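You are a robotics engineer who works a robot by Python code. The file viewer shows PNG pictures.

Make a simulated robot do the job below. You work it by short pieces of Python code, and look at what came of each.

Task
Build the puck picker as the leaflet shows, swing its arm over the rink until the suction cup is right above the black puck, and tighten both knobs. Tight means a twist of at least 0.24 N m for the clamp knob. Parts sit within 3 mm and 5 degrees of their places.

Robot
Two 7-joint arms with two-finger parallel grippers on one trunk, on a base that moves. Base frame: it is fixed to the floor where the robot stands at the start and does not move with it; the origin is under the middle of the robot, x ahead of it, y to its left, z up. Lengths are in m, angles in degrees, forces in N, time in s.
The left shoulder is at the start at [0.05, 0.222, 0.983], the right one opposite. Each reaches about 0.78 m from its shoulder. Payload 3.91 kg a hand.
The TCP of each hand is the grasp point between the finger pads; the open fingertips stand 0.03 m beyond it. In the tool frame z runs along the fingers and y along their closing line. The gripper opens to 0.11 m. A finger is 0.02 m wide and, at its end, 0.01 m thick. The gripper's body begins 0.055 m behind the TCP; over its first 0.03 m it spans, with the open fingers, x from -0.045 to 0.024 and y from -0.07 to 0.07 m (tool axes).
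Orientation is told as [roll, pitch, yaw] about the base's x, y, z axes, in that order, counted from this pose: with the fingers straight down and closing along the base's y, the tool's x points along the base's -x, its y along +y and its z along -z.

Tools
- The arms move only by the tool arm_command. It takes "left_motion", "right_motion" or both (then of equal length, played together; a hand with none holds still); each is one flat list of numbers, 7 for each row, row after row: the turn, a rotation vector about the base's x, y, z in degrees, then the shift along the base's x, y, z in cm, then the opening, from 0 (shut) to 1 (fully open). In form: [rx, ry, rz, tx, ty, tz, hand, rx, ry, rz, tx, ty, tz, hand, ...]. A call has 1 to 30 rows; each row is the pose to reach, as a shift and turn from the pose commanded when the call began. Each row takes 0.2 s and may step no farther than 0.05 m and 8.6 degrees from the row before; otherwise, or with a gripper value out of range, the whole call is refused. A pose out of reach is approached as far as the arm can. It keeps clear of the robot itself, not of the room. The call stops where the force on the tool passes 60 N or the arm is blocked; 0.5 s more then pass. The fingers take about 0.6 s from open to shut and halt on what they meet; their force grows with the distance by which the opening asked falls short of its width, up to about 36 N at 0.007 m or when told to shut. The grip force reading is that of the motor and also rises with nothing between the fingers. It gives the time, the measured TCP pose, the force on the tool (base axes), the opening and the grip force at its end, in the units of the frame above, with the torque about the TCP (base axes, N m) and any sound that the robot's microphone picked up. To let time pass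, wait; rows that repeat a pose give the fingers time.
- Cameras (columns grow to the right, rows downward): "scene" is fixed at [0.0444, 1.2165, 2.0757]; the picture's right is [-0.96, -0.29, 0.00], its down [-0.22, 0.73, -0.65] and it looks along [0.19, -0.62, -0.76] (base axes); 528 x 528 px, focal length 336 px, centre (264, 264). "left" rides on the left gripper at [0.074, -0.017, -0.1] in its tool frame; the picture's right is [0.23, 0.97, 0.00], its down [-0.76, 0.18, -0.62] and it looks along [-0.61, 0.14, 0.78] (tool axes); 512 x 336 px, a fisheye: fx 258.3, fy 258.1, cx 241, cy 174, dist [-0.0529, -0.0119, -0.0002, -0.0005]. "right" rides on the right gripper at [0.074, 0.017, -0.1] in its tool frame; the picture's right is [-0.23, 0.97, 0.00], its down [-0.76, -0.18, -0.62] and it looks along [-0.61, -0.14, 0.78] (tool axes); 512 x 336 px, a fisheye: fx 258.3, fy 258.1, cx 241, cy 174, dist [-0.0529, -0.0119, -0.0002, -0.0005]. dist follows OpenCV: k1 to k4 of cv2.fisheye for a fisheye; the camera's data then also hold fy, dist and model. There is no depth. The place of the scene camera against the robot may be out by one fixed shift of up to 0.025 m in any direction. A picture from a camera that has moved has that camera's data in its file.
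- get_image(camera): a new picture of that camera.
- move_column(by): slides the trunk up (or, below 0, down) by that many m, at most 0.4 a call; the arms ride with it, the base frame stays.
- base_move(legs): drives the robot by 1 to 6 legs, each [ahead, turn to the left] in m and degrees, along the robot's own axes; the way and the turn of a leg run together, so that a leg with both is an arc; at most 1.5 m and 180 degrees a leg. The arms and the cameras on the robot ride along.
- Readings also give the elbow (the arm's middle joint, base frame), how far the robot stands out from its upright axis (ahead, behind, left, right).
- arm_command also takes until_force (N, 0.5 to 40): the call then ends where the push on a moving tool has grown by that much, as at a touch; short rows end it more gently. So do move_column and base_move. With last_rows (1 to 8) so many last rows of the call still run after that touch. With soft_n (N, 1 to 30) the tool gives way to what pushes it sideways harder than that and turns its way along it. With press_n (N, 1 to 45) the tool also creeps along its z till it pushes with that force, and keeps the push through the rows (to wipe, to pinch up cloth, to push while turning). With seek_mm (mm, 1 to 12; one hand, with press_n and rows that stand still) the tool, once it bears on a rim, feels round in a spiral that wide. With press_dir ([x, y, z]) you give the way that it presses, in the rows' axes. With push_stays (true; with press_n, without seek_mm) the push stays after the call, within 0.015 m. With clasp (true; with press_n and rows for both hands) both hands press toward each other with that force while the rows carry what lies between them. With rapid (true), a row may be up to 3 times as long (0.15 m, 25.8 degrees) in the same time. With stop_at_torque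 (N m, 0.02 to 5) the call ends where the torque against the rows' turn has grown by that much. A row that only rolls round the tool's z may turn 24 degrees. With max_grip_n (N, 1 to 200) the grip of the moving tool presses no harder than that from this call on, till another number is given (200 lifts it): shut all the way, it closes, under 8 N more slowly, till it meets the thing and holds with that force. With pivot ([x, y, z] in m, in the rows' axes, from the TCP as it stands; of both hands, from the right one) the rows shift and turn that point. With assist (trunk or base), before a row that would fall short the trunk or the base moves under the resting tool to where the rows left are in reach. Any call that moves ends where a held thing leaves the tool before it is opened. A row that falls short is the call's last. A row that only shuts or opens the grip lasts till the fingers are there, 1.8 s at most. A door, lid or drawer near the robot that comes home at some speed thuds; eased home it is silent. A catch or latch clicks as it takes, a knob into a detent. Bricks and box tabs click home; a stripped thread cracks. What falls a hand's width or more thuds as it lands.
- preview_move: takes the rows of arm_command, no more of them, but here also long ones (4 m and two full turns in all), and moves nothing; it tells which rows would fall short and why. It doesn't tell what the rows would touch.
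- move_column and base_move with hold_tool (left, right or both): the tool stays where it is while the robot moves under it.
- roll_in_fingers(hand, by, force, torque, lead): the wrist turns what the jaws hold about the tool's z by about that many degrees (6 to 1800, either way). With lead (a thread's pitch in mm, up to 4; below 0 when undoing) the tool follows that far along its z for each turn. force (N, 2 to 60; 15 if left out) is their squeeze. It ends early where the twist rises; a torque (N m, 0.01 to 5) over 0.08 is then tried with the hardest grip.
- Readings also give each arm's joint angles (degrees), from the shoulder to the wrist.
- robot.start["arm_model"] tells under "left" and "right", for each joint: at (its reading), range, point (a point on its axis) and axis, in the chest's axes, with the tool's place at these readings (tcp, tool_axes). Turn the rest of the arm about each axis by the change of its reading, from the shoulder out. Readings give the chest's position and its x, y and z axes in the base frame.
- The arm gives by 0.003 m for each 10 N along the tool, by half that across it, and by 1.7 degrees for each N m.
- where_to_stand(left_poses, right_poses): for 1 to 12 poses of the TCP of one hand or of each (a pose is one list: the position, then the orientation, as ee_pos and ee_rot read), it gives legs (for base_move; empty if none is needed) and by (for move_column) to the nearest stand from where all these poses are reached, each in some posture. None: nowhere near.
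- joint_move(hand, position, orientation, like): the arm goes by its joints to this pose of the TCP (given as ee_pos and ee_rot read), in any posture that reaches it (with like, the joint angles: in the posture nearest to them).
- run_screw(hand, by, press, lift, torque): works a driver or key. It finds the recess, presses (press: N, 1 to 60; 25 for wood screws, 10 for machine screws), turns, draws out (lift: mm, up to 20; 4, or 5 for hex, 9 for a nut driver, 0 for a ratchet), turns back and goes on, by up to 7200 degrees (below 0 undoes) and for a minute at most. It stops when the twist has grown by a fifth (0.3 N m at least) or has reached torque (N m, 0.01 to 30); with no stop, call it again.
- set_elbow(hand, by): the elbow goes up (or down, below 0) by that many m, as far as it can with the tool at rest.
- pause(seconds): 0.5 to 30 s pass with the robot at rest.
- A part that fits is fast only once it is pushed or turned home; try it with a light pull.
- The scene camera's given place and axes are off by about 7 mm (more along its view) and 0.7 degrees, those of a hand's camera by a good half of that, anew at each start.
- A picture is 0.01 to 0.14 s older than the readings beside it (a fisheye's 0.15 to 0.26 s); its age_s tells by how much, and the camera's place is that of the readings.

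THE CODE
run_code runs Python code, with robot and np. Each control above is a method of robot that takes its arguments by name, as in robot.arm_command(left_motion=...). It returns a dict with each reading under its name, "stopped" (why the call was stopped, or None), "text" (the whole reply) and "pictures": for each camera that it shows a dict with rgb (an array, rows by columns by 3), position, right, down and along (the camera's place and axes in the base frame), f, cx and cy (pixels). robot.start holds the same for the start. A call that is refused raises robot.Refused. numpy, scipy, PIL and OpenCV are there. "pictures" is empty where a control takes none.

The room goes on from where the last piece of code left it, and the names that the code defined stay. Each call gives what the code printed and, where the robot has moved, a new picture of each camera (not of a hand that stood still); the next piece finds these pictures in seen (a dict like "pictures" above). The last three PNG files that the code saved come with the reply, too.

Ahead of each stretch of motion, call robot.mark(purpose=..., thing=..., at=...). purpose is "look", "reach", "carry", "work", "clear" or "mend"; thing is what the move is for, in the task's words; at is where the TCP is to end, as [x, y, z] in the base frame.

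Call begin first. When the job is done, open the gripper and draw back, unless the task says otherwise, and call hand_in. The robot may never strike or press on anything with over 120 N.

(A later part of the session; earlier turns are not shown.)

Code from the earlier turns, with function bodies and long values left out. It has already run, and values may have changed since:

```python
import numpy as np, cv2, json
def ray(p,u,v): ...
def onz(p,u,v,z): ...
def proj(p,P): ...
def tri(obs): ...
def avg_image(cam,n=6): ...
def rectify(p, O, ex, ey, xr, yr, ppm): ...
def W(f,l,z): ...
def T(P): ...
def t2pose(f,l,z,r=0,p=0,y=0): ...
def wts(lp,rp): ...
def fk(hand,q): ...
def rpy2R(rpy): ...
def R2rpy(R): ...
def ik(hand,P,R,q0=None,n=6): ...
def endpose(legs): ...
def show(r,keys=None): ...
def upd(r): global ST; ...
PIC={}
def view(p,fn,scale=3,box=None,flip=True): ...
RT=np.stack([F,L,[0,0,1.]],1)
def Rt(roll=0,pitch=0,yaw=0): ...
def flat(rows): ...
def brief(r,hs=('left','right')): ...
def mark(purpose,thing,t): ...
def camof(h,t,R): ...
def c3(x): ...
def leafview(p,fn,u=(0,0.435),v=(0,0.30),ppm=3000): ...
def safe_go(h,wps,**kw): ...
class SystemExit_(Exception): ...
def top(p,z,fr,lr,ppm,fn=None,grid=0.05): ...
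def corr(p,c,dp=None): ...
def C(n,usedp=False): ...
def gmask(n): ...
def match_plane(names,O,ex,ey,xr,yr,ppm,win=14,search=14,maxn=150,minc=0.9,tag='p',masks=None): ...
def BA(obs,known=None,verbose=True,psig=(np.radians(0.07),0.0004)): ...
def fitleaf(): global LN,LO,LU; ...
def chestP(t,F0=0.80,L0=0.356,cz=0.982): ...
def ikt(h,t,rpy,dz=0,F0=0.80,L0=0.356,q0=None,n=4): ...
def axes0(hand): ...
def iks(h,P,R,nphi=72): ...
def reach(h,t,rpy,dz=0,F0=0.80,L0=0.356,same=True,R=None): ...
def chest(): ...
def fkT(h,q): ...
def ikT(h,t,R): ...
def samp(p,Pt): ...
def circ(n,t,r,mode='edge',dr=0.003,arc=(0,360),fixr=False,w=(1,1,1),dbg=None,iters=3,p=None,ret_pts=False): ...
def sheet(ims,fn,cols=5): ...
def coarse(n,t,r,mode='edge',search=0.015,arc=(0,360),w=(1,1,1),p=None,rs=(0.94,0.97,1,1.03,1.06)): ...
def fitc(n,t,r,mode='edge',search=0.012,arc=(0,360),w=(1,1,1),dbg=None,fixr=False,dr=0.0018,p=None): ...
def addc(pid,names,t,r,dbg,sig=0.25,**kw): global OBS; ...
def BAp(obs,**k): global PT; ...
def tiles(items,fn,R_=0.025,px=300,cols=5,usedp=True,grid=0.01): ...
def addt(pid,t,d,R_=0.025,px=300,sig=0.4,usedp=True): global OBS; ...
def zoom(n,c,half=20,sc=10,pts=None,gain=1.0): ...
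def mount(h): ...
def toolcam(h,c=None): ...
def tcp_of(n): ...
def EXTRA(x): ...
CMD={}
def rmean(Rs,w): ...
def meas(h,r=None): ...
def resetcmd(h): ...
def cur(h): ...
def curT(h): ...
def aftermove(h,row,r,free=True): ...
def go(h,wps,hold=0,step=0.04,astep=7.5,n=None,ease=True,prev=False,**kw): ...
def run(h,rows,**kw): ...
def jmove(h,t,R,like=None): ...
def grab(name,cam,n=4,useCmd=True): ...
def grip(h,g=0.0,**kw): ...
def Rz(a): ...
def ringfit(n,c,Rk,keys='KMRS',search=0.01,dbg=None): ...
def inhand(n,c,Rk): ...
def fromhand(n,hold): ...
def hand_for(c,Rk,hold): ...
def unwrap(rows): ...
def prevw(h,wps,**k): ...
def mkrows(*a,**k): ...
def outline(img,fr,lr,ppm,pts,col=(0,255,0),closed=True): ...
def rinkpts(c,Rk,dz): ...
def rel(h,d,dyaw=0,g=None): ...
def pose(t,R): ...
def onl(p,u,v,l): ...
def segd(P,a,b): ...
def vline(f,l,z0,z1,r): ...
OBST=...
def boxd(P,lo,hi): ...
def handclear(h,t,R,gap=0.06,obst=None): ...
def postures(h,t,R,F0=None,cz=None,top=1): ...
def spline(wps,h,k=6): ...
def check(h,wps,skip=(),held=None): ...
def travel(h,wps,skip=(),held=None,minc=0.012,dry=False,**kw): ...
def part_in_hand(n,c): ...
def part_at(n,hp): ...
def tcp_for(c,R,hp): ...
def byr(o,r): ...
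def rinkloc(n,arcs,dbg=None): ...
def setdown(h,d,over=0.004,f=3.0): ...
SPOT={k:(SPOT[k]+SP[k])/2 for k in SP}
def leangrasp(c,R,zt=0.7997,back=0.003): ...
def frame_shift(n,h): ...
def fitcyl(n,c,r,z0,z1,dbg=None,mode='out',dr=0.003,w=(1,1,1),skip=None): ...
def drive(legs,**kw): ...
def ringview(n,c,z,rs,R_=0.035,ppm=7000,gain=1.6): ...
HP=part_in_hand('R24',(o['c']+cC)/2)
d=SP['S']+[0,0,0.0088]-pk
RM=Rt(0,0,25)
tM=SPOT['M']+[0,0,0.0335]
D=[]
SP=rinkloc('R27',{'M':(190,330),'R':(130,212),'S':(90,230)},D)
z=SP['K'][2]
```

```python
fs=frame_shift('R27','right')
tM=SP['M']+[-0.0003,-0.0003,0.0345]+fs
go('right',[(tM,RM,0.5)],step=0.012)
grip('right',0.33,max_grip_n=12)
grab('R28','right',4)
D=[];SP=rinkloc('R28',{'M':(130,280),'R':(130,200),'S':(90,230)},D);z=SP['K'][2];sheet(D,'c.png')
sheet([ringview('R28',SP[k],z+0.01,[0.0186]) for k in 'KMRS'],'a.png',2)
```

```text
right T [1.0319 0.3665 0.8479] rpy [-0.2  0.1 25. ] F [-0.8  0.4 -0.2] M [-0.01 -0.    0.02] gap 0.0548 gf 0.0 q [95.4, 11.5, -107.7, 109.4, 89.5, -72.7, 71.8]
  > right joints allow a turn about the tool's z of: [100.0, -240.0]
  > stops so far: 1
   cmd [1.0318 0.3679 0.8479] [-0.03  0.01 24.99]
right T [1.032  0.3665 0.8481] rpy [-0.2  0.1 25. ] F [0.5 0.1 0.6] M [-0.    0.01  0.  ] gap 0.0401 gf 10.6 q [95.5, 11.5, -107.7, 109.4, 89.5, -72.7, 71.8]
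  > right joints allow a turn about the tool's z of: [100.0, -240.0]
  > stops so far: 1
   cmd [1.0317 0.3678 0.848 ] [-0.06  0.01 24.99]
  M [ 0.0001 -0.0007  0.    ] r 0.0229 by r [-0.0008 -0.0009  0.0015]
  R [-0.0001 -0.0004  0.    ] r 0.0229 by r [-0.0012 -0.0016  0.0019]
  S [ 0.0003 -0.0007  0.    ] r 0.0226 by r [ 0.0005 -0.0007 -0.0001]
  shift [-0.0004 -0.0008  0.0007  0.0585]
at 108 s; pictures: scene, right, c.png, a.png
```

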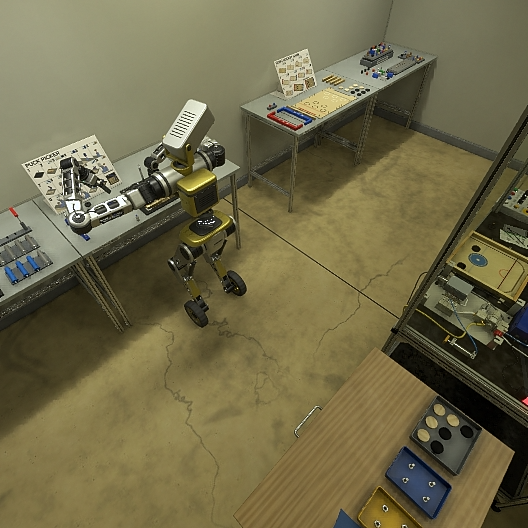

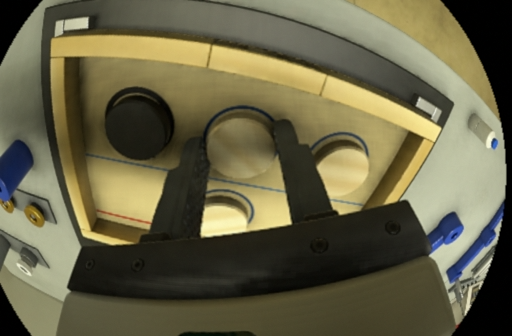

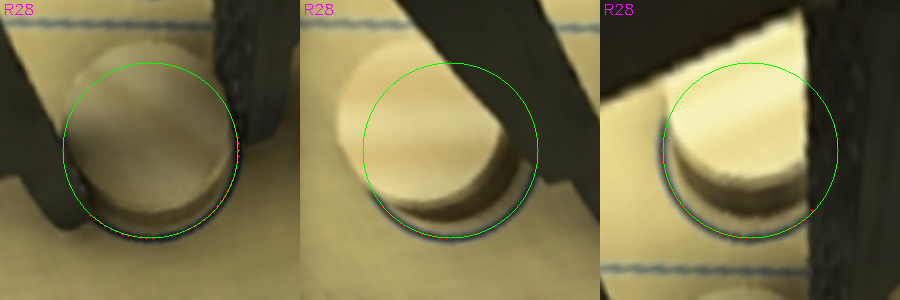

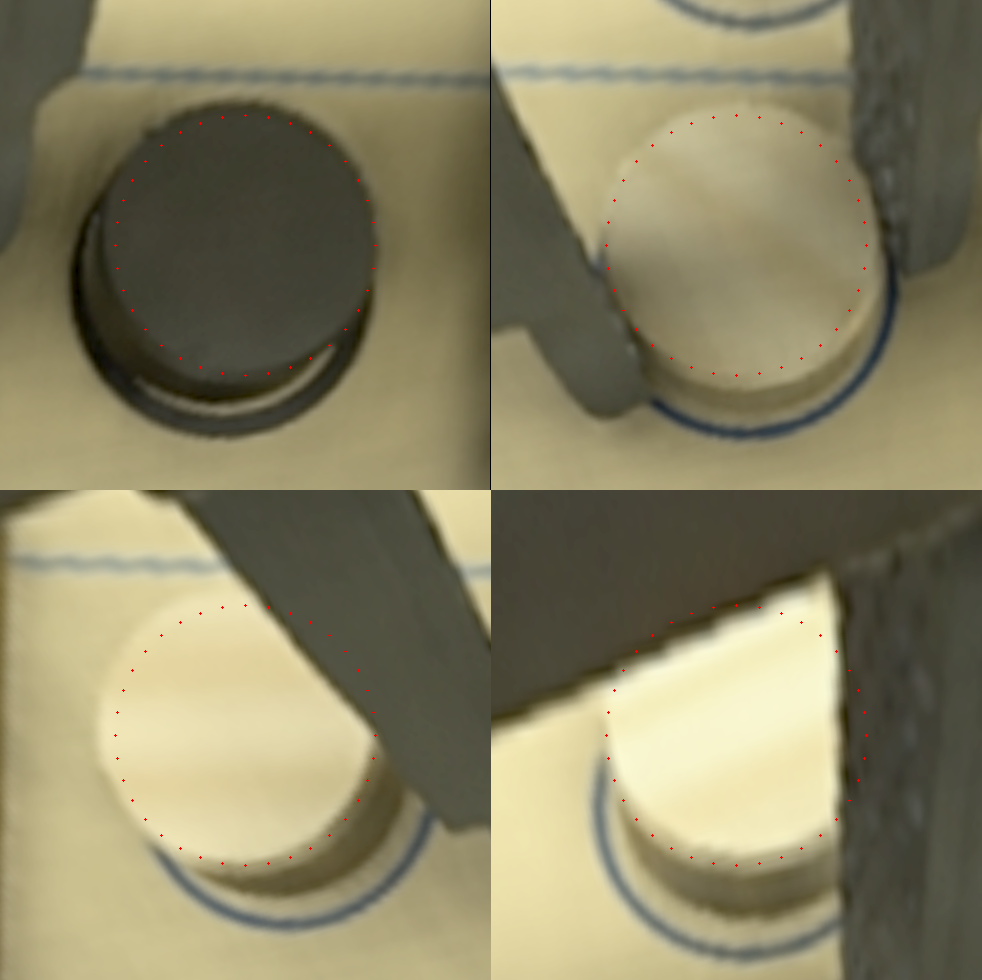

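```python
fs=frame_shift('R28','right')
grip('right',0.45)
tS=SP['S']+[0.002,-0.0007,0.0345]+fs
mark('mend','light puck',tS)
travel('right',[(curT('right')+[0,0,0.02],None,0.45),(tS+[0,0,0.02],None,0.46),(tS,None,0.46)],step=0.02)
grip('right',0.33)
go('right',[rel('right',(-0.0024,0.0002,0))],n=2)
grab('R29','right',4)
D=[];SP=rinkloc('R29',{'S':(130,280),'M':(0,120)},D);z=SP['K'][2];sheet(D,'c.png')
sheet([ringview('R29',SP[k],z+0.01,[0.0186]) for k in 'S'],'a.png',2)
```

```text
right T [1.0319 0.3665 0.8481] rpy [-0.2  0.1 25. ] F [-0.5 -0.4 -0.4] M [ 0.01 -0.02  0.04] gap 0.0492 gf 0.1 q [95.5, 11.5, -107.7, 109.4, 89.5, -72.7, 71.8]
  > right joints allow a turn about the tool's z of: [100.0, -240.0]
  > stops so far: 1
   cmd [1.0316 0.3677 0.8481] [-0.07  0.02 24.99]
clearance {'post': ('upper', 0.04, [1.1, 0.37, 0.85])}
right T [1.0987 0.3662 0.8467] rpy [-0.1  0.1 24.8] F [ 0.2 -0.1 -0.2] M [-0.01  0.   -0.01] gap 0.0503 gf 0.1 q [93.3, 11.4, -106.0, 95.3, 91.9, -74.6, 57.9]
  > right joints allow a turn about the tool's z of: [110.0, -230.0]
  > stops so far: 1
   cmd [1.0986 0.3669 0.8482] [-0.08  0.03 24.96]
right T [1.0986 0.3663 0.8467] rpy [-0.1  0.1 24.8] F [-1.6  0.1 -0.9] M [-0.01  0.    0.01] gap 0.04 gf 10.1 q [93.3, 11.4, -106.0, 95.4, 91.8, -74.5, 58.0]
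  > right joints allow a turn about the tool's z of: [110.0, -230.0]
  > stops so far: 1
   cmd [1.0986 0.3668 0.8481] [-0.09  0.04 24.93]
right T [1.0975 0.367  0.8479] rpy [-0.2  0.1 24.8] F [-0.   0.5 -0.1] M [ 0.02 -0.01  0.  ] gap 0.0403 gf 10.2 q [93.5, 11.3, -105.9, 95.8, 91.8, -74.6, 58.4]
  > right joints allow a turn about the tool's z of: [110.0, -230.0]
  > stops so far: 1
   cmd [1.0964 0.3671 0.8481] [-0.1   0.04 24.92]
  S [0.0002 0.0001 0.    ] r 0.0231 by r [-0.0014 -0.0002  0.0028]
  M [0.0002 0.0003 0.    ] r 0.0231 by r [-0.0001 -0.0001  0.003 ]
  shift [ 0.0002  0.0002 -0.     -0.121 ]
at 112 s; pictures: scene, right, c.png, a.png
```

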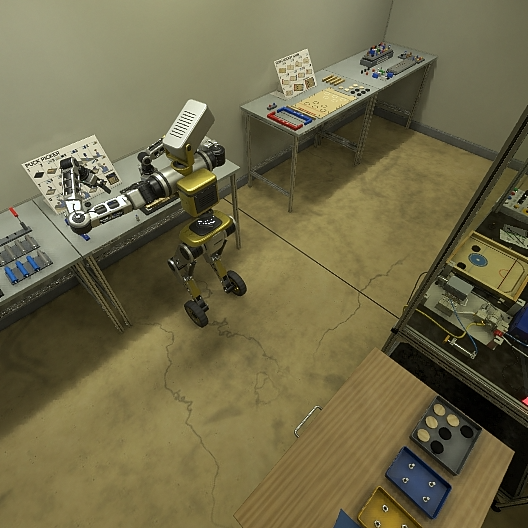

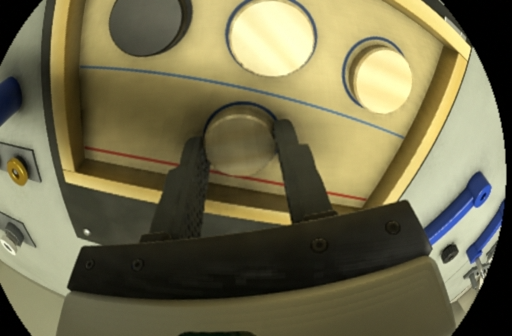

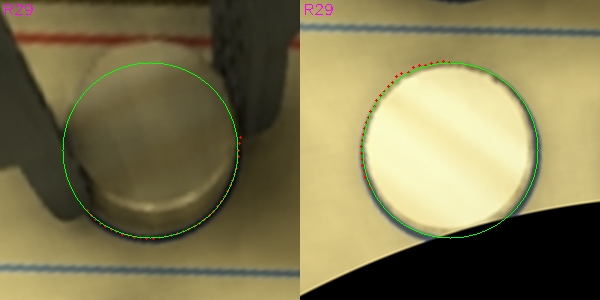

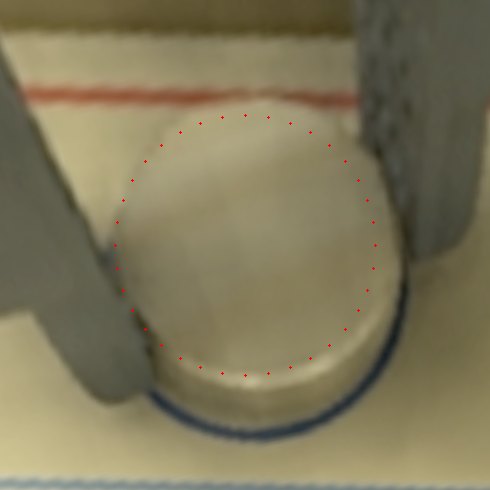

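```python
def side(n,c,zr,half=0.02,ppm=5000,gain=1.5,grid=0.01,usedp=True):
    """view on the upright plane through c that faces the camera"""
    p=C(n,usedp) if isinstance(n,str) else n; cam=T(p['position']); v=np.array([c[0]-cam[0],c[1]-cam[1],0]);v/=np.linalg.norm(v); ex=np.array([v[1],-v[0],0])
    img=rectify(p,W(c[0],c[1],0),RT@ex,[0,0,-1],(-half,half),(-zr[1],-zr[0]),ppm); img=(255*(img/255.)**(1/gain)).astype(np.uint8).copy()
    if grid:
        for z in np.arange(np.ceil(zr[0]/grid)*grid,zr[1],grid):
            y=int(round((zr[1]-z)*ppm)); cv2.drawMarker(img,(int(half*ppm),y),(255,0,0),0,6,1); cv2.putText(img,'%.3f'%z,(1,y+4),0,.35,(255,0,0),1)
    cv2.putText(img,'%s az%d'%(n if isinstance(n,str) else '',np.degrees(np.arctan2(v[1],v[0]))),(40,12),0,.45,(255,0,255),1); return img
grab('L10','left',4)
sheet([side(n,(1.207,0.362),(0.79,0.97)) for n in('R20','R22','R1','R17','L0','L6','L10')],'a.png',7)
D=[]
for n in('R1','R5','R8','R9'): D.append(top(C(n,True),0.828,(1.17,1.27),(-0.16,-0.06),3600,grid=0.02))
for n in('R5','R8','R9','R29'): D.append(side(n,(1.222,-0.107),(0.77,0.87),0.05,3600))
sheet(D,'b.png',4)
```

```text
at 112 s; pictures: a.png, b.png
```

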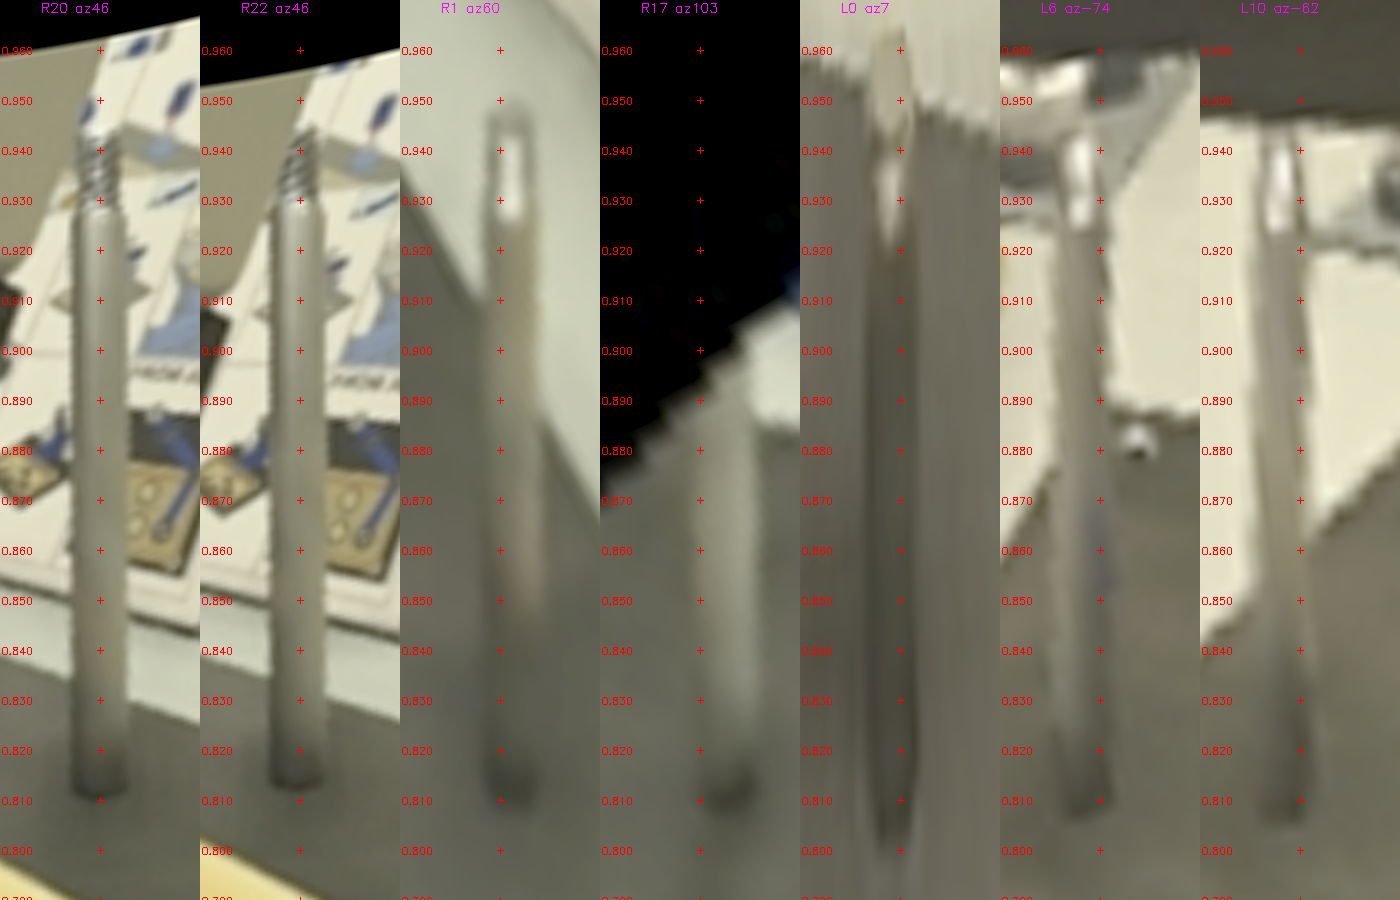

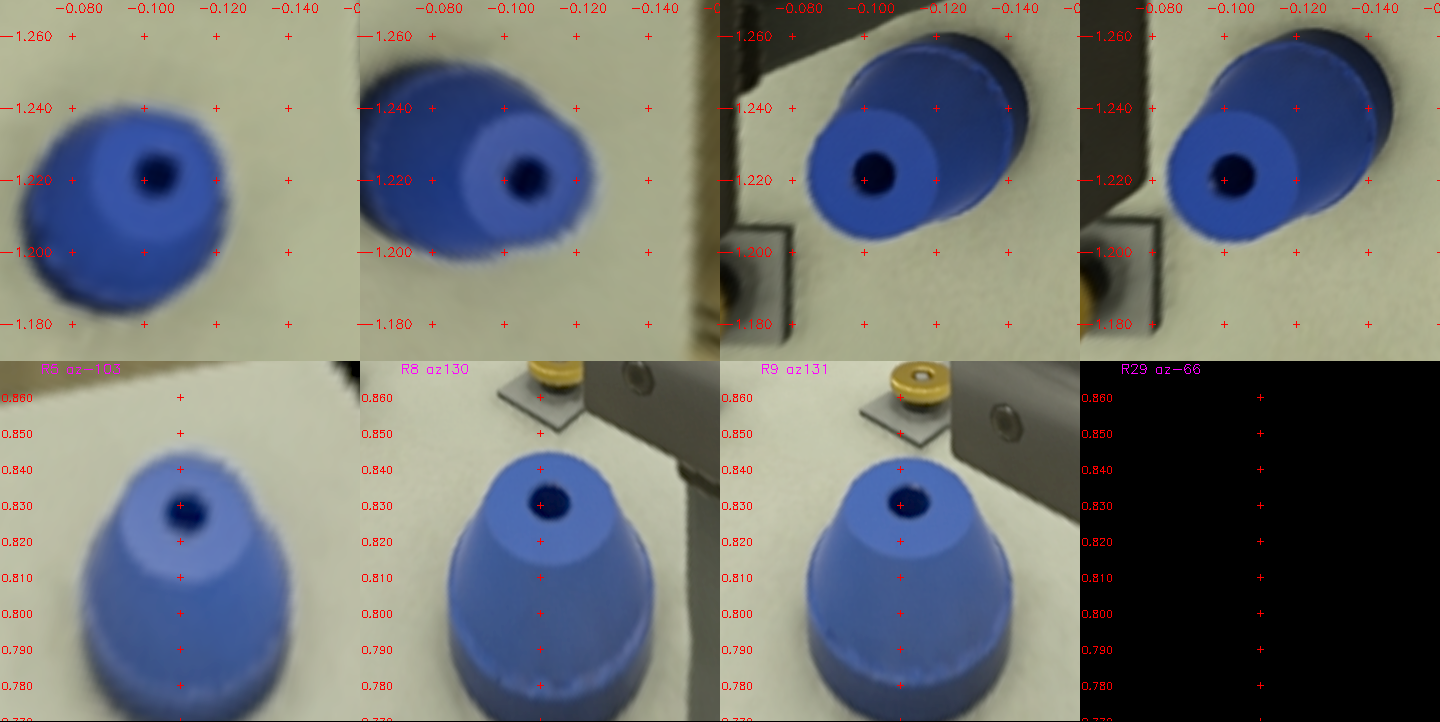

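```python
POST=np.array([1.2104,0.3642])
OBST['post']=np.vstack([vline(*POST,0.81,0.926,0.0055),vline(*POST,0.926,0.941,0.004)])
RF=Rt(0,-43,58); pF=np.array([1.222,-0.104]); tF=leangrasp(pF,RF,zt=0.8005,back=0.0)
print(tF,postures('right',tF,RF))
RPo=Rt(0,-43,80); tq=leangrasp(POST,RPo,zt=0.8105,back=0); print(postures('right',tq,RPo),handclear('right',tq,RPo,0.07,{'post':OBST['post']}),postures('right',tq+[0,0,0.145],RPo))
mark('clear','light puck',curT('right')+[0,0,0.07])
grip('right',0.45,max_grip_n=200)
mark('reach','blue foot',tF)
way=[(curT('right')+[0,0,0.075],None,0.45),((1.13,0.12,0.95),Rt(0,-22,42),0.68),(tF+[-0.012,-0.01,0.085],RF,0.68),(tF+[-0.002,-0.003,0.03],RF,0.68)]
travel('right',way,skip=('foot',))
grab('R30','right',4)
view(PIC['R30'],'b.png',3,(0,0,512,260),True)
sheet([side('R30',pF,(0.78,0.86),0.045,6000)],'a.png')
```

```text
[ 1.2144 -0.1162  0.8297] {'margin': 41, 'n': 23, 'q': [54, 61, -55, 47, 120, -74, -86], 'elbow': [0.88, -0.12, 1.02], 'fore': {'quill': 0.21, 'post': 0.529, 'col': 0.313, 'foot': 0.135, 'cw': 0.114, 'bush': 0.297}}
{'margin': 53, 'n': 32, 'q': [75, 30, -92, 84, 103, -42, -38], 'elbow': [1.01, 0.0, 1.03], 'fore': {'quill': 0.205, 'post': 0.105, 'col': 0.095, 'foot': 0.239, 'cw': 0.179, 'bush': 0.193}} {'post': ('body', 0.014)} {'margin': 55, 'n': 28, 'q': [88, 32, -84, 89, 107, -56, -28], 'elbow': [1.01, -0.01, 1.1], 'fore': {'quill': 0.247, 'post': 0.189, 'col': 0.209, 'foot': 0.291, 'cw': 0.23, 'bush': 0.287}}
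right T [1.0973 0.3671 0.8479] rpy [-0.2  0.1 24.8] F [-0.7 -0.4  0.4] M [ 0.02  0.02 -0.01] gap 0.049 gf 0.2 q [93.5, 11.3, -105.9, 95.8, 91.8, -74.6, 58.4]
  > right joints allow a turn about the tool's z of: [110.0, -230.0]
  > stops so far: 1
   cmd [1.0965 0.3672 0.8481] [-0.12  0.04 24.91]
clearance {'post': ('upper', 0.048, [1.1, 0.37, 0.86])}
right T [ 1.2135 -0.1199  0.8614] rpy [  0.1 -42.9  58. ] F [ 0.1  0.2 -0.1] M [-0.01 -0.02 -0.03] gap 0.0751 gf 0.0 q [76.2, 65.8, -92.0, 49.7, 140.0, -69.2, -89.4]
  > right joints allow a turn about the tool's z of: [270.0, -80.0]
  > stops so far: 1
   cmd [ 1.2125 -0.1193  0.8599] [  0.01 -42.99  57.98]
at 117 s; pictures: scene, right, b.png, a.png
```

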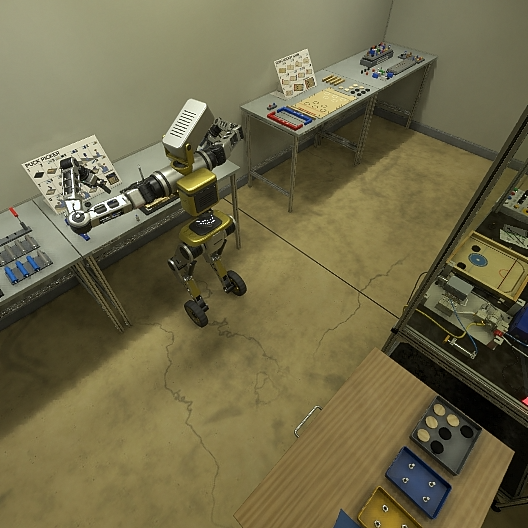

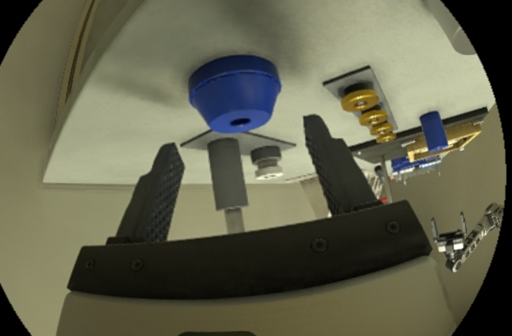

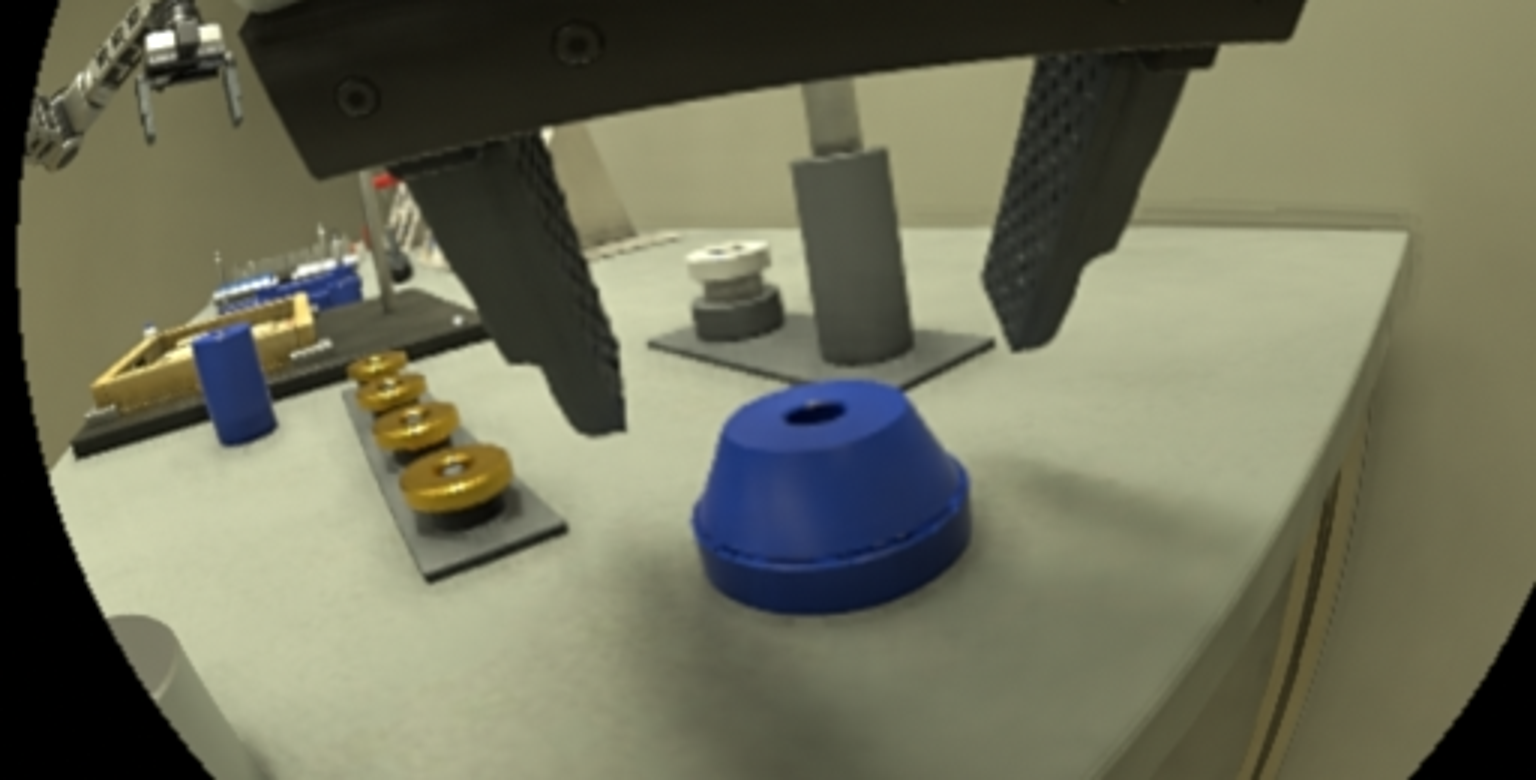

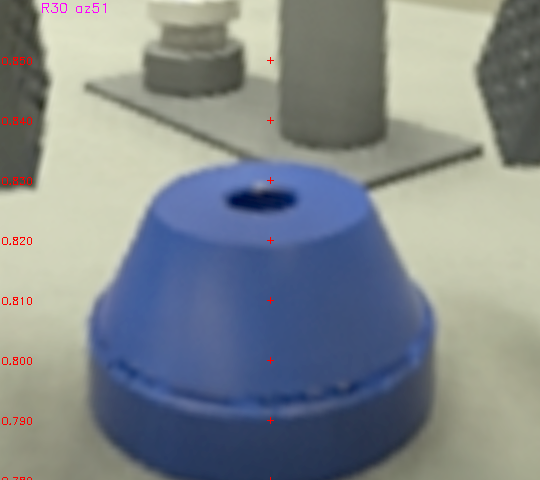

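```python
pF=np.array([1.221,-0.1032]); tF=leangrasp(pF,RF,zt=0.8017,back=0.0)+frame_shift('R30','right')
go('right',[(tF,RF,0.62)],n=4)
grip('right',0)
grab('R31','right',4)
sheet([side('R31',pF,(0.78,0.86),0.045,7000)],'a.png')
```

```text
right T [ 1.2136 -0.1153  0.8301] rpy [  0.  -43.1  58. ] F [-0.2  0.4 -0.9] M [-0.04 -0.    0.  ] gap 0.0691 gf 0.0 q [74.1, 63.9, -94.8, 47.9, 143.9, -66.5, -92.9]
  > right joints allow a turn about the tool's z of: [270.0, -80.0]
  > stops so far: 1
   cmd [ 1.2131 -0.1152  0.8303] [  0.01 -43.    58.  ]
right T [ 1.2136 -0.1152  0.83  ] rpy [  0.  -43.1  58. ] F [ 0.6 -0.7  0. ] M [ 0.03 -0.01  0.  ] gap 0.0563 gf 35.7 q [74.1, 63.9, -94.8, 47.9, 143.9, -66.6, -92.9]
  > right joints allow a turn about the tool's z of: [270.0, -80.0]
  > stops so far: 1
   cmd [ 1.2132 -0.1152  0.8304] [  0.02 -43.    57.99]
at 119 s; pictures: scene, right, a.png
```

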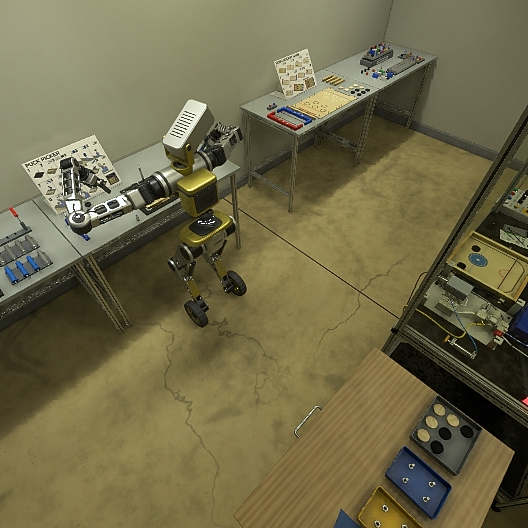

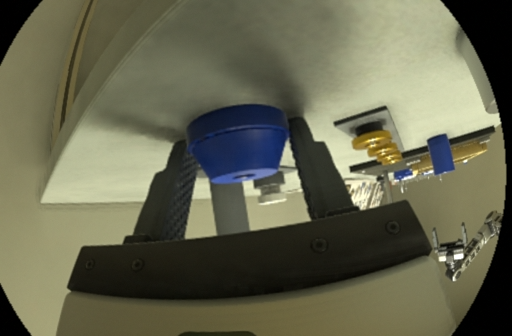

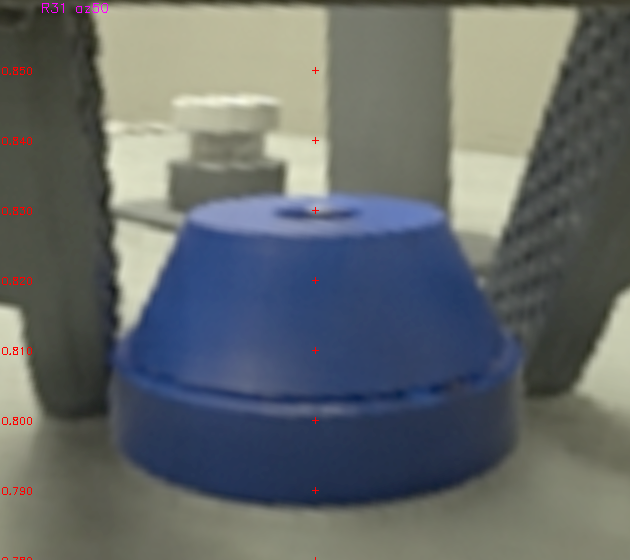

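```python
HP=part_in_hand('R31',(1.221,-0.1037,0.8015));print(HP)
OBST.pop('foot')
RPo=Rt(0,-43,80); tp=tcp_for(np.r_[POST,0.953],RPo,HP)
mark('carry','blue foot',tp-[0,0,0.143])
travel('right',[(curT('right')+[-0.005,0,0.07],None,0),((1.18,0.08,0.99),Rt(0,-43,68),0),(tp+[-0.003,-0.04,0.018],RPo,0),(tp,RPo,0)],skip=('post',),held=(0.035,0.05))
grab('R32','right',5);grab('L11','left',5)
sheet([side('R32',POST,(0.80,1.0),0.04,5000),side('L11',POST,(0.80,1.0),0.04,5000)],'a.png'); print(part_at('R32',HP))
```

```text
[ 0.01   -0.0003  0.0305]
clearance {'quill': ('held', 0.039, [1.2, -0.07, 0.92]), 'cw': ('body', 0.043, [1.21, -0.12, 0.84])}
right T [1.2078 0.351  0.9823] rpy [  0.1 -42.9  79.9] F [-0.6 -0.2 -0.8] M [-0.01 -0.    0.  ] gap 0.0563 gf 36.0 q [96.4, 31.7, -95.9, 89.1, 116.5, -49.1, -31.6]
  > right joints allow a turn about the tool's z of: [230.0, -140.0]
  > stops so far: 1
   cmd [1.2078 0.3511 0.9821] [  0.03 -42.98  79.97]
[1.2105 0.3646 0.9529]
at 123 s; pictures: scene, right, a.png
```

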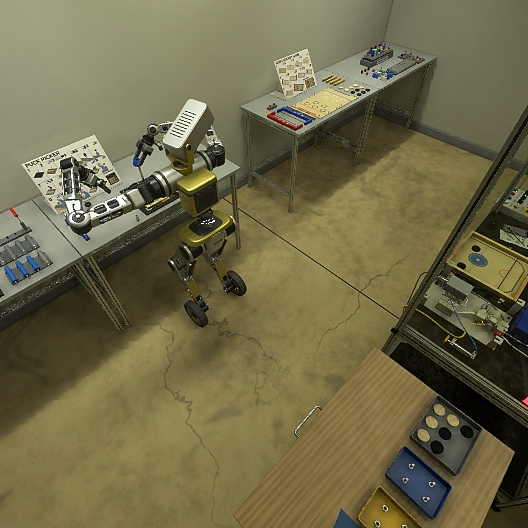

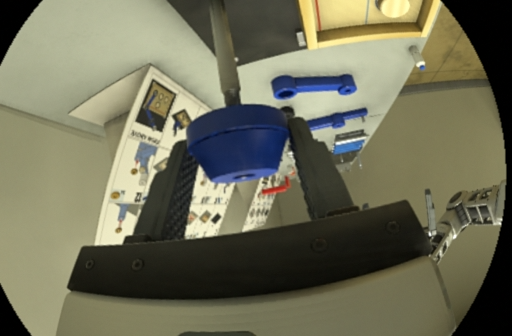

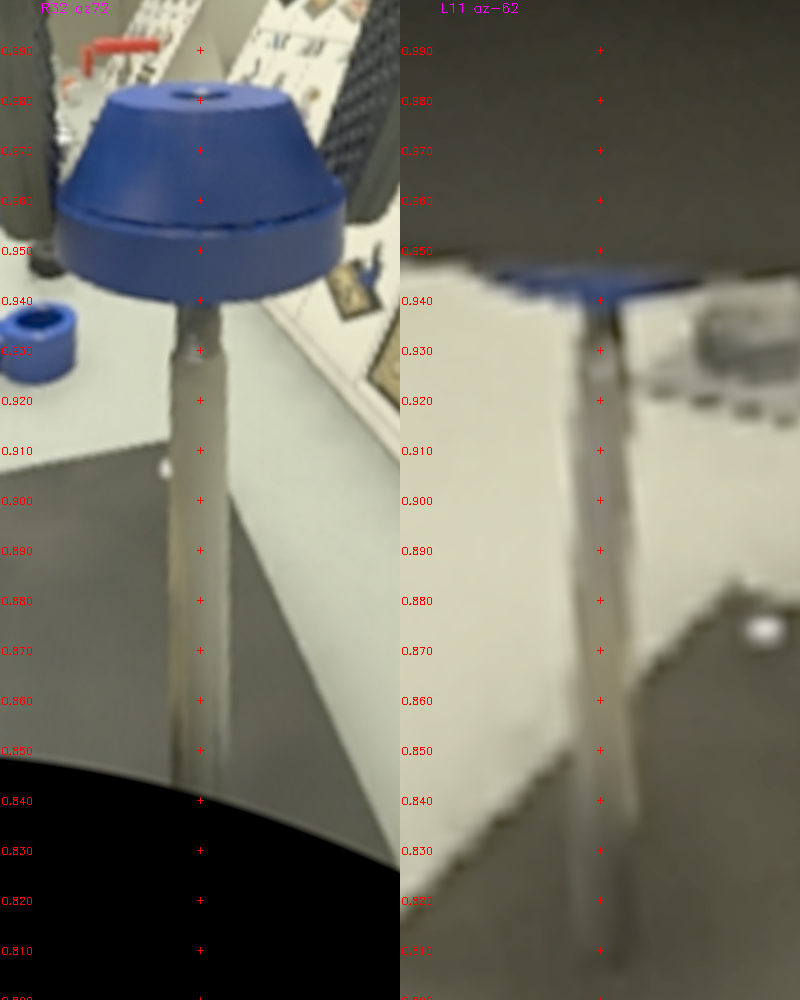

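```python
def lower(h,dz,dxy=(0,0),f=3.0,stepz=0.003,**kw):
    Rc=CMD[h][1];p0=curT(h)
    n=int(np.ceil(abs(dz)/stepz)); 
    wps=[(p0+[dxy[0],dxy[1],-min(dz*0.3,0.004)],None,None),(p0+[dxy[0],dxy[1],-dz],None,None)]
    r=go(h,wps,n=min(max(n,2),30),ease=False,until_force=f,**kw)
    if r.get('stopped'):
        CMD[h][1]=rmean([Rc,CMD[h][1]],[0.8,0.2]); t=curT(h); t[:2]=0.6*(p0[:2]+dxy)+0.4*t[:2]; CMD[h][0]=RT@t; CMD[h][2]=0.3
    return r
lower('right',0.04,(-0.0004,0.0001))
grab('R33','right',4);grab('L12','left',4);print(part_at('R33',HP))
sheet([side('R33',POST,(0.80,1.0),0.04,5000),side('L12',POST,(0.80,1.0),0.04,5000)],'a.png')
```

```text
STOPPED: stopped in row 10 (right hand): the force on the tool changed by as much as was asked; the commanded pose now lies on the row's line, as far along as the tool got
right T [1.2067 0.3509 0.9581] rpy [  0.  -43.   79.9] F [ 1.3  1.7 -0.8] M [ 0.04 -0.06  0.01] gap 0.0563 gf 35.7 q [93.7, 31.8, -96.4, 89.5, 114.5, -47.0, -32.1]
  > right joints allow a turn about the tool's z of: [230.0, -140.0]
  > stops so far: 1
  > stopped in row 10 (right hand): the force on the tool changed by as much as was asked; the commanded pose now lies on the row's line, as far along as the tool got
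   cmd [1.207  0.3505 0.9584] [  0.03 -42.94  79.87]
[1.2097 0.3639 0.9293]
at 125 s; pictures: scene, right, a.png
```

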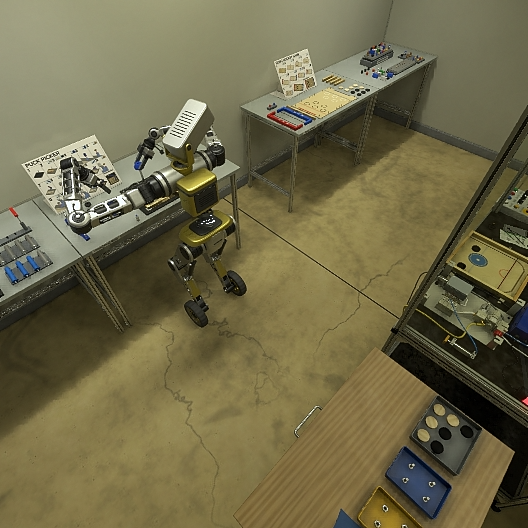

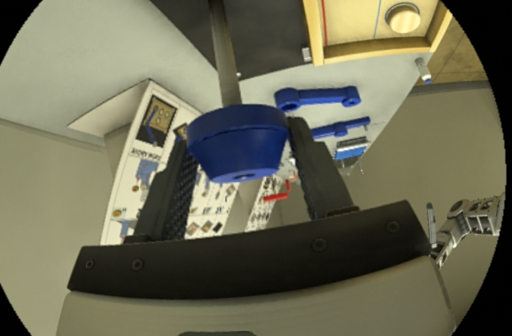

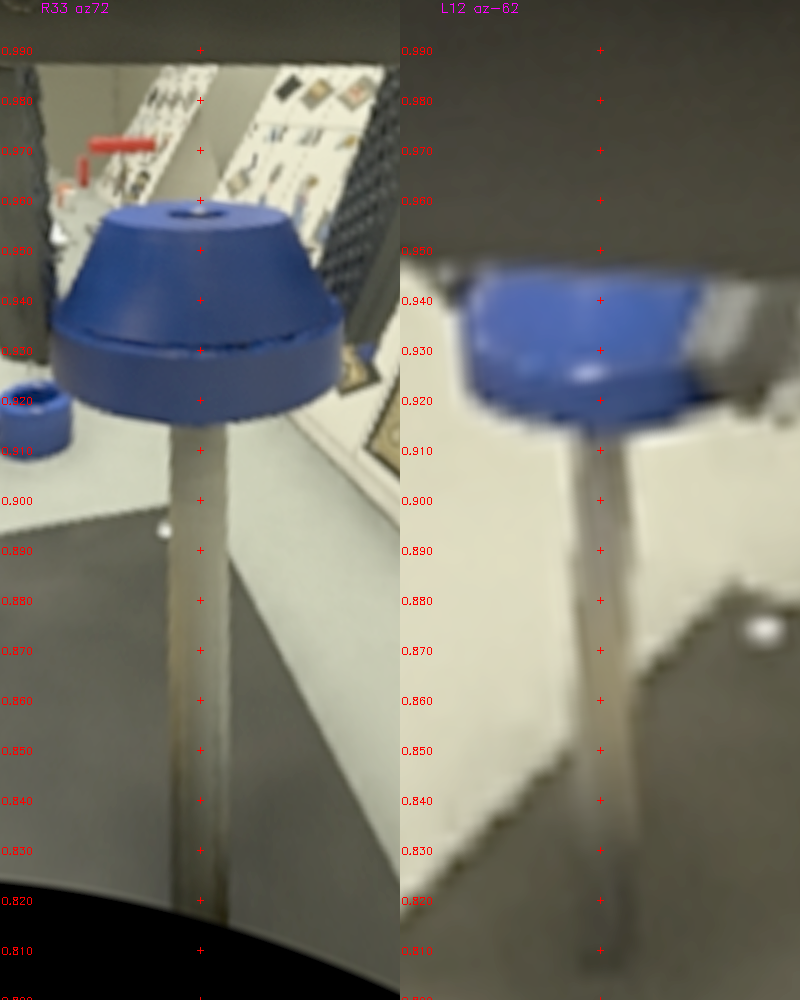

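```python
lower('right',0.02,(0.0006,0.001),f=6)
print(curT('right')+(RT.T@CMD['right'][1])@HP)
```

```text
right T [1.2086 0.3515 0.9368] rpy [  0.1 -42.9  79.9] F [-0.5 -0.  -1.5] M [-0.03 -0.    0.05] gap 0.0563 gf 35.6 q [91.3, 31.5, -96.9, 89.0, 113.2, -45.6, -33.0]
  > right joints allow a turn about the tool's z of: [230.0, -140.0]
  > stops so far: 1
   cmd [1.208  0.3519 0.9382] [  0.04 -42.95  79.93]
[1.2106 0.3651 0.9091]
at 127 s; pictures: scene, right
```

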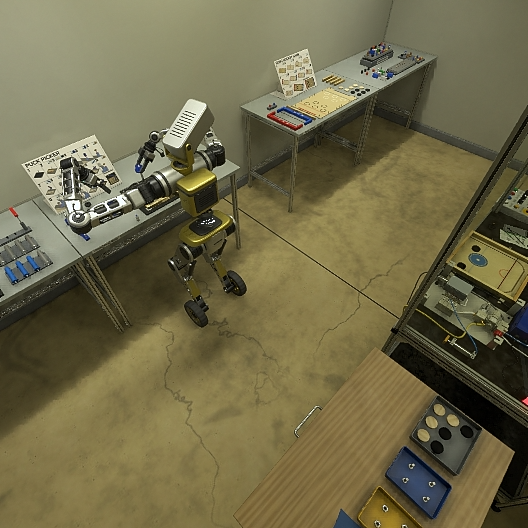

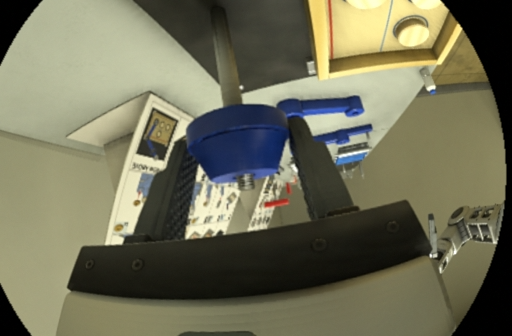

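```python
lower('right',0.104,f=7,stepz=0.005)
grab('R34','right',4);grab('L13','left',4);print(part_at('R34',HP))
sheet([side('R34',POST,(0.78,0.9),0.045,6000),side('L13',POST,(0.78,0.9),0.045,6000)],'a.png')
```

```text
STOPPED: stopped in row 21 (right hand): the force on the tool changed by as much as was asked; the commanded pose now lies on the row's line, as far along as the tool got
right T [1.2079 0.3524 0.8419] rpy [ -0.  -42.9  80.1] F [-1.3 -0.9 -0.6] M [ 0.02 -0.06 -0.04] gap 0.0562 gf 35.6 q [80.5, 29.3, -99.3, 84.2, 109.5, -38.1, -39.5]
  > right joints allow a turn about the tool's z of: [240.0, -130.0]
  > stops so far: 1
  > stopped in row 21 (right hand): the force on the tool changed by as much as was asked; the commanded pose now lies on the row's line, as far along as the tool got
   cmd [1.2079 0.3524 0.842 ] [  0.01 -42.9   80.04]
[1.2106 0.3655 0.8129]
at 132 s; pictures: scene, right, a.png
```

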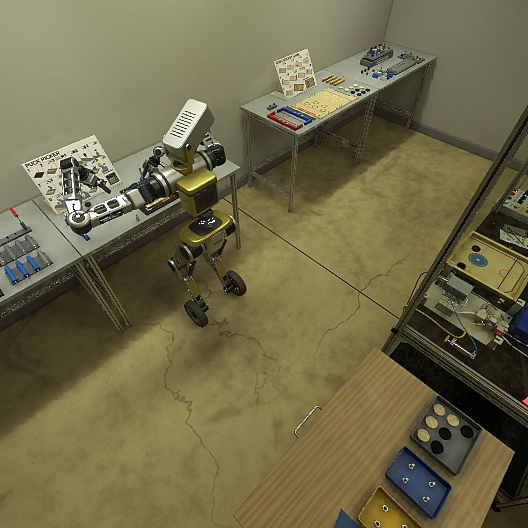

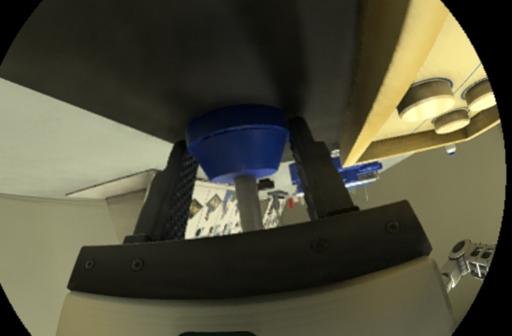

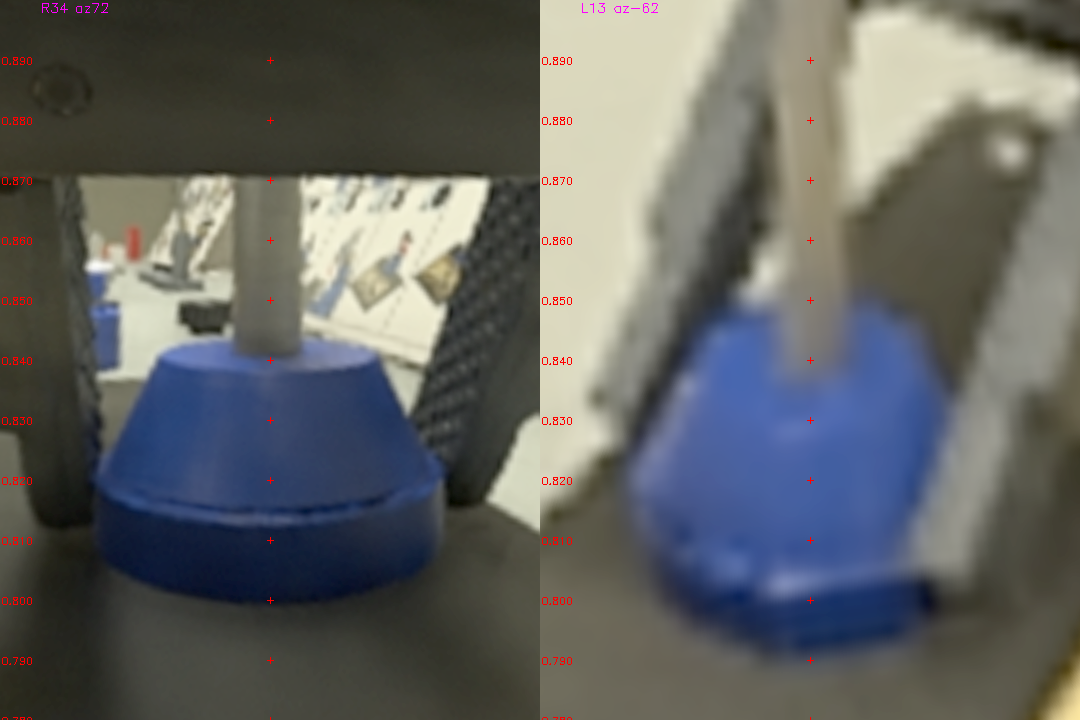

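```python
POST=np.array([1.2106,0.365])
OBST['post']=np.vstack([vline(*POST,0.81,0.929,0.0058),vline(*POST,0.929,0.942,0.004)])
t=curT('right'); back=-(RT.T@CMD['right'][1])[:,2]
mark('clear','blue foot',t+0.06*back)
grip('right',0.62)
RC=Rt(0,0,40); tC=np.array([1.091,0.160,0.8485-0.018+0.031])
mark('reach','blue column',tC)
way=[(t+0.065*back,None,0.62),((1.14,0.21,0.93),Rt(0,-15,52),0.5),(tC+[0,0,0.03],RC,0.46)]
travel('right',way,skip=('col',),minc=0.008)
grab('R35','right',4)
D=[];o=fitc('R35',(1.091,0.160,0.8485),0.006,'out',dbg=D);print(o['c'],o['r']);o2=fitc('R35',o['c'],0.016,'edge',search=0.002,arc=(-60,130),dbg=D);print(o2['c'],o2['r'])
D.append(side('R35',o['c'],(0.78,0.88),0.03,4000));sheet(D,'a.png')
```

```text
right T [1.2078 0.3525 0.8419] rpy [ -0.1 -42.9  80.1] F [-0.3  0.2 -0.2] M [-0.02 -0.01  0.02] gap 0.0682 gf 0.0 q [80.5, 29.3, -99.3, 84.2, 109.5, -38.1, -39.5]
  > right joints allow a turn about the tool's z of: [240.0, -130.0]
  > stops so far: 1
   cmd [1.208  0.3522 0.842 ] [  0.02 -42.93  79.97]
clearance {'post': ('body', 0.019, [1.21, 0.35, 0.85])}
right T [1.0899 0.1596 0.891 ] rpy [-0.  -0.2 40.1] F [ 0.5 -0.1  0.5] M [ 0.02 -0.01 -0.01] gap 0.0511 gf 0.0 q [110.0, 48.7, -118.3, 116.4, 96.2, -72.6, 23.1]
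  > right joints allow a turn about the tool's z of: [150.0, -190.0]
  > stops so far: 1
   cmd [1.0909 0.1599 0.8915] [ 0.   -0.02 40.01]
[1.0884 0.1589 0.8485] 0.006253527876997676
[1.0882 0.1585 0.8485] 0.01758526655589059
at 135 s; pictures: scene, right, a.png
```

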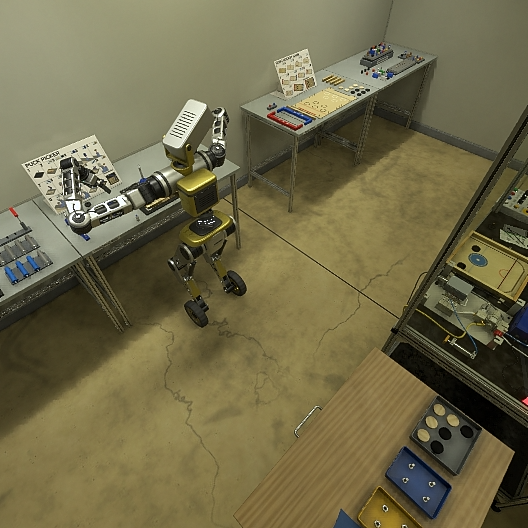

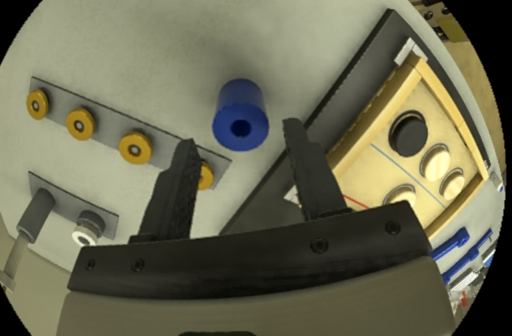

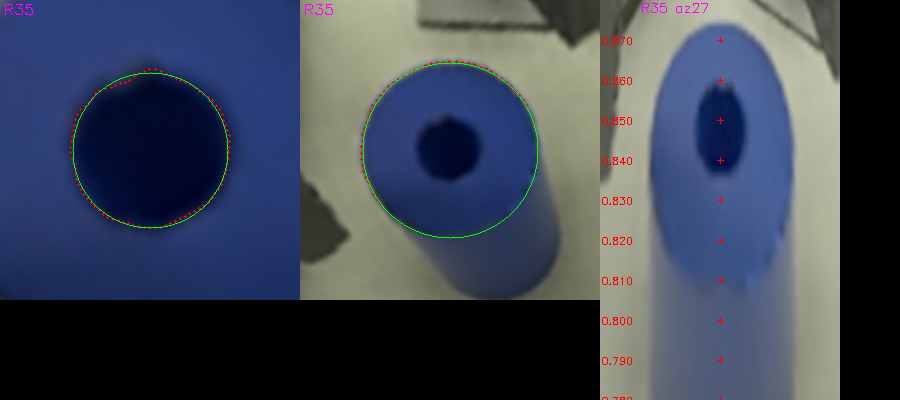

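```python
tC=np.array([1.0898,0.1594,0.858])+frame_shift('R35','right')
go('right',[(tC,RC,0.43)],step=0.015)
grip('right',0)
grab('R36','right',4)
D=[];o=fitc('R36',(1.0898,0.1594,0.8455),0.0062,'out',search=0.005,dbg=D);print(o['c'],o['r']);o2=fitc('R36',o['c'],0.018,'edge',search=0.001,arc=[(-10,90),(175,265)],dbg=D);print(o2['c'],o2['r'],byr(o2,0.018))
o3=fitc('R36',(1.0898,0.1594,0.8),0.018,'out',search=0.004,arc=(140,275),dbg=D);print(o3['c'],o3['r'],byr(o3,0.018))
sheet(D,'a.png')
```

```text
right T [1.0899 0.1592 0.8579] rpy [-0.  -0.1 40.1] F [ 0.5 -0.6  0.6] M [0.01 0.02 0.01] gap 0.0482 gf 0.0 q [105.5, 48.0, -120.0, 115.7, 91.7, -69.1, 24.2]
  > right joints allow a turn about the tool's z of: [150.0, -190.0]
  > stops so far: 1
   cmd [1.0901 0.1595 0.858 ] [ 0.   -0.01 40.01]
right T [1.09   0.1593 0.8581] rpy [-0.  -0.1 40.1] F [ 0.1 -0.3  0. ] M [ 0.01 -0.03 -0.04] gap 0.0347 gf 35.5 q [105.6, 48.0, -119.9, 115.7, 91.7, -69.1, 24.2]
  > right joints allow a turn about the tool's z of: [150.0, -190.0]
  > stops so far: 1
   cmd [1.0901 0.1595 0.858 ] [ 0.   -0.02 40.02]
[1.0934 0.1612 0.8455] 0.006378113226241386
[1.0937 0.161  0.8455] 0.017720508560199615 [1.0949 0.1616 0.8438]
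[1.0915 0.16   0.8   ] 0.017899532571375564 [1.0919 0.1602 0.7991]
at 137 s; pictures: scene, right, a.png
```

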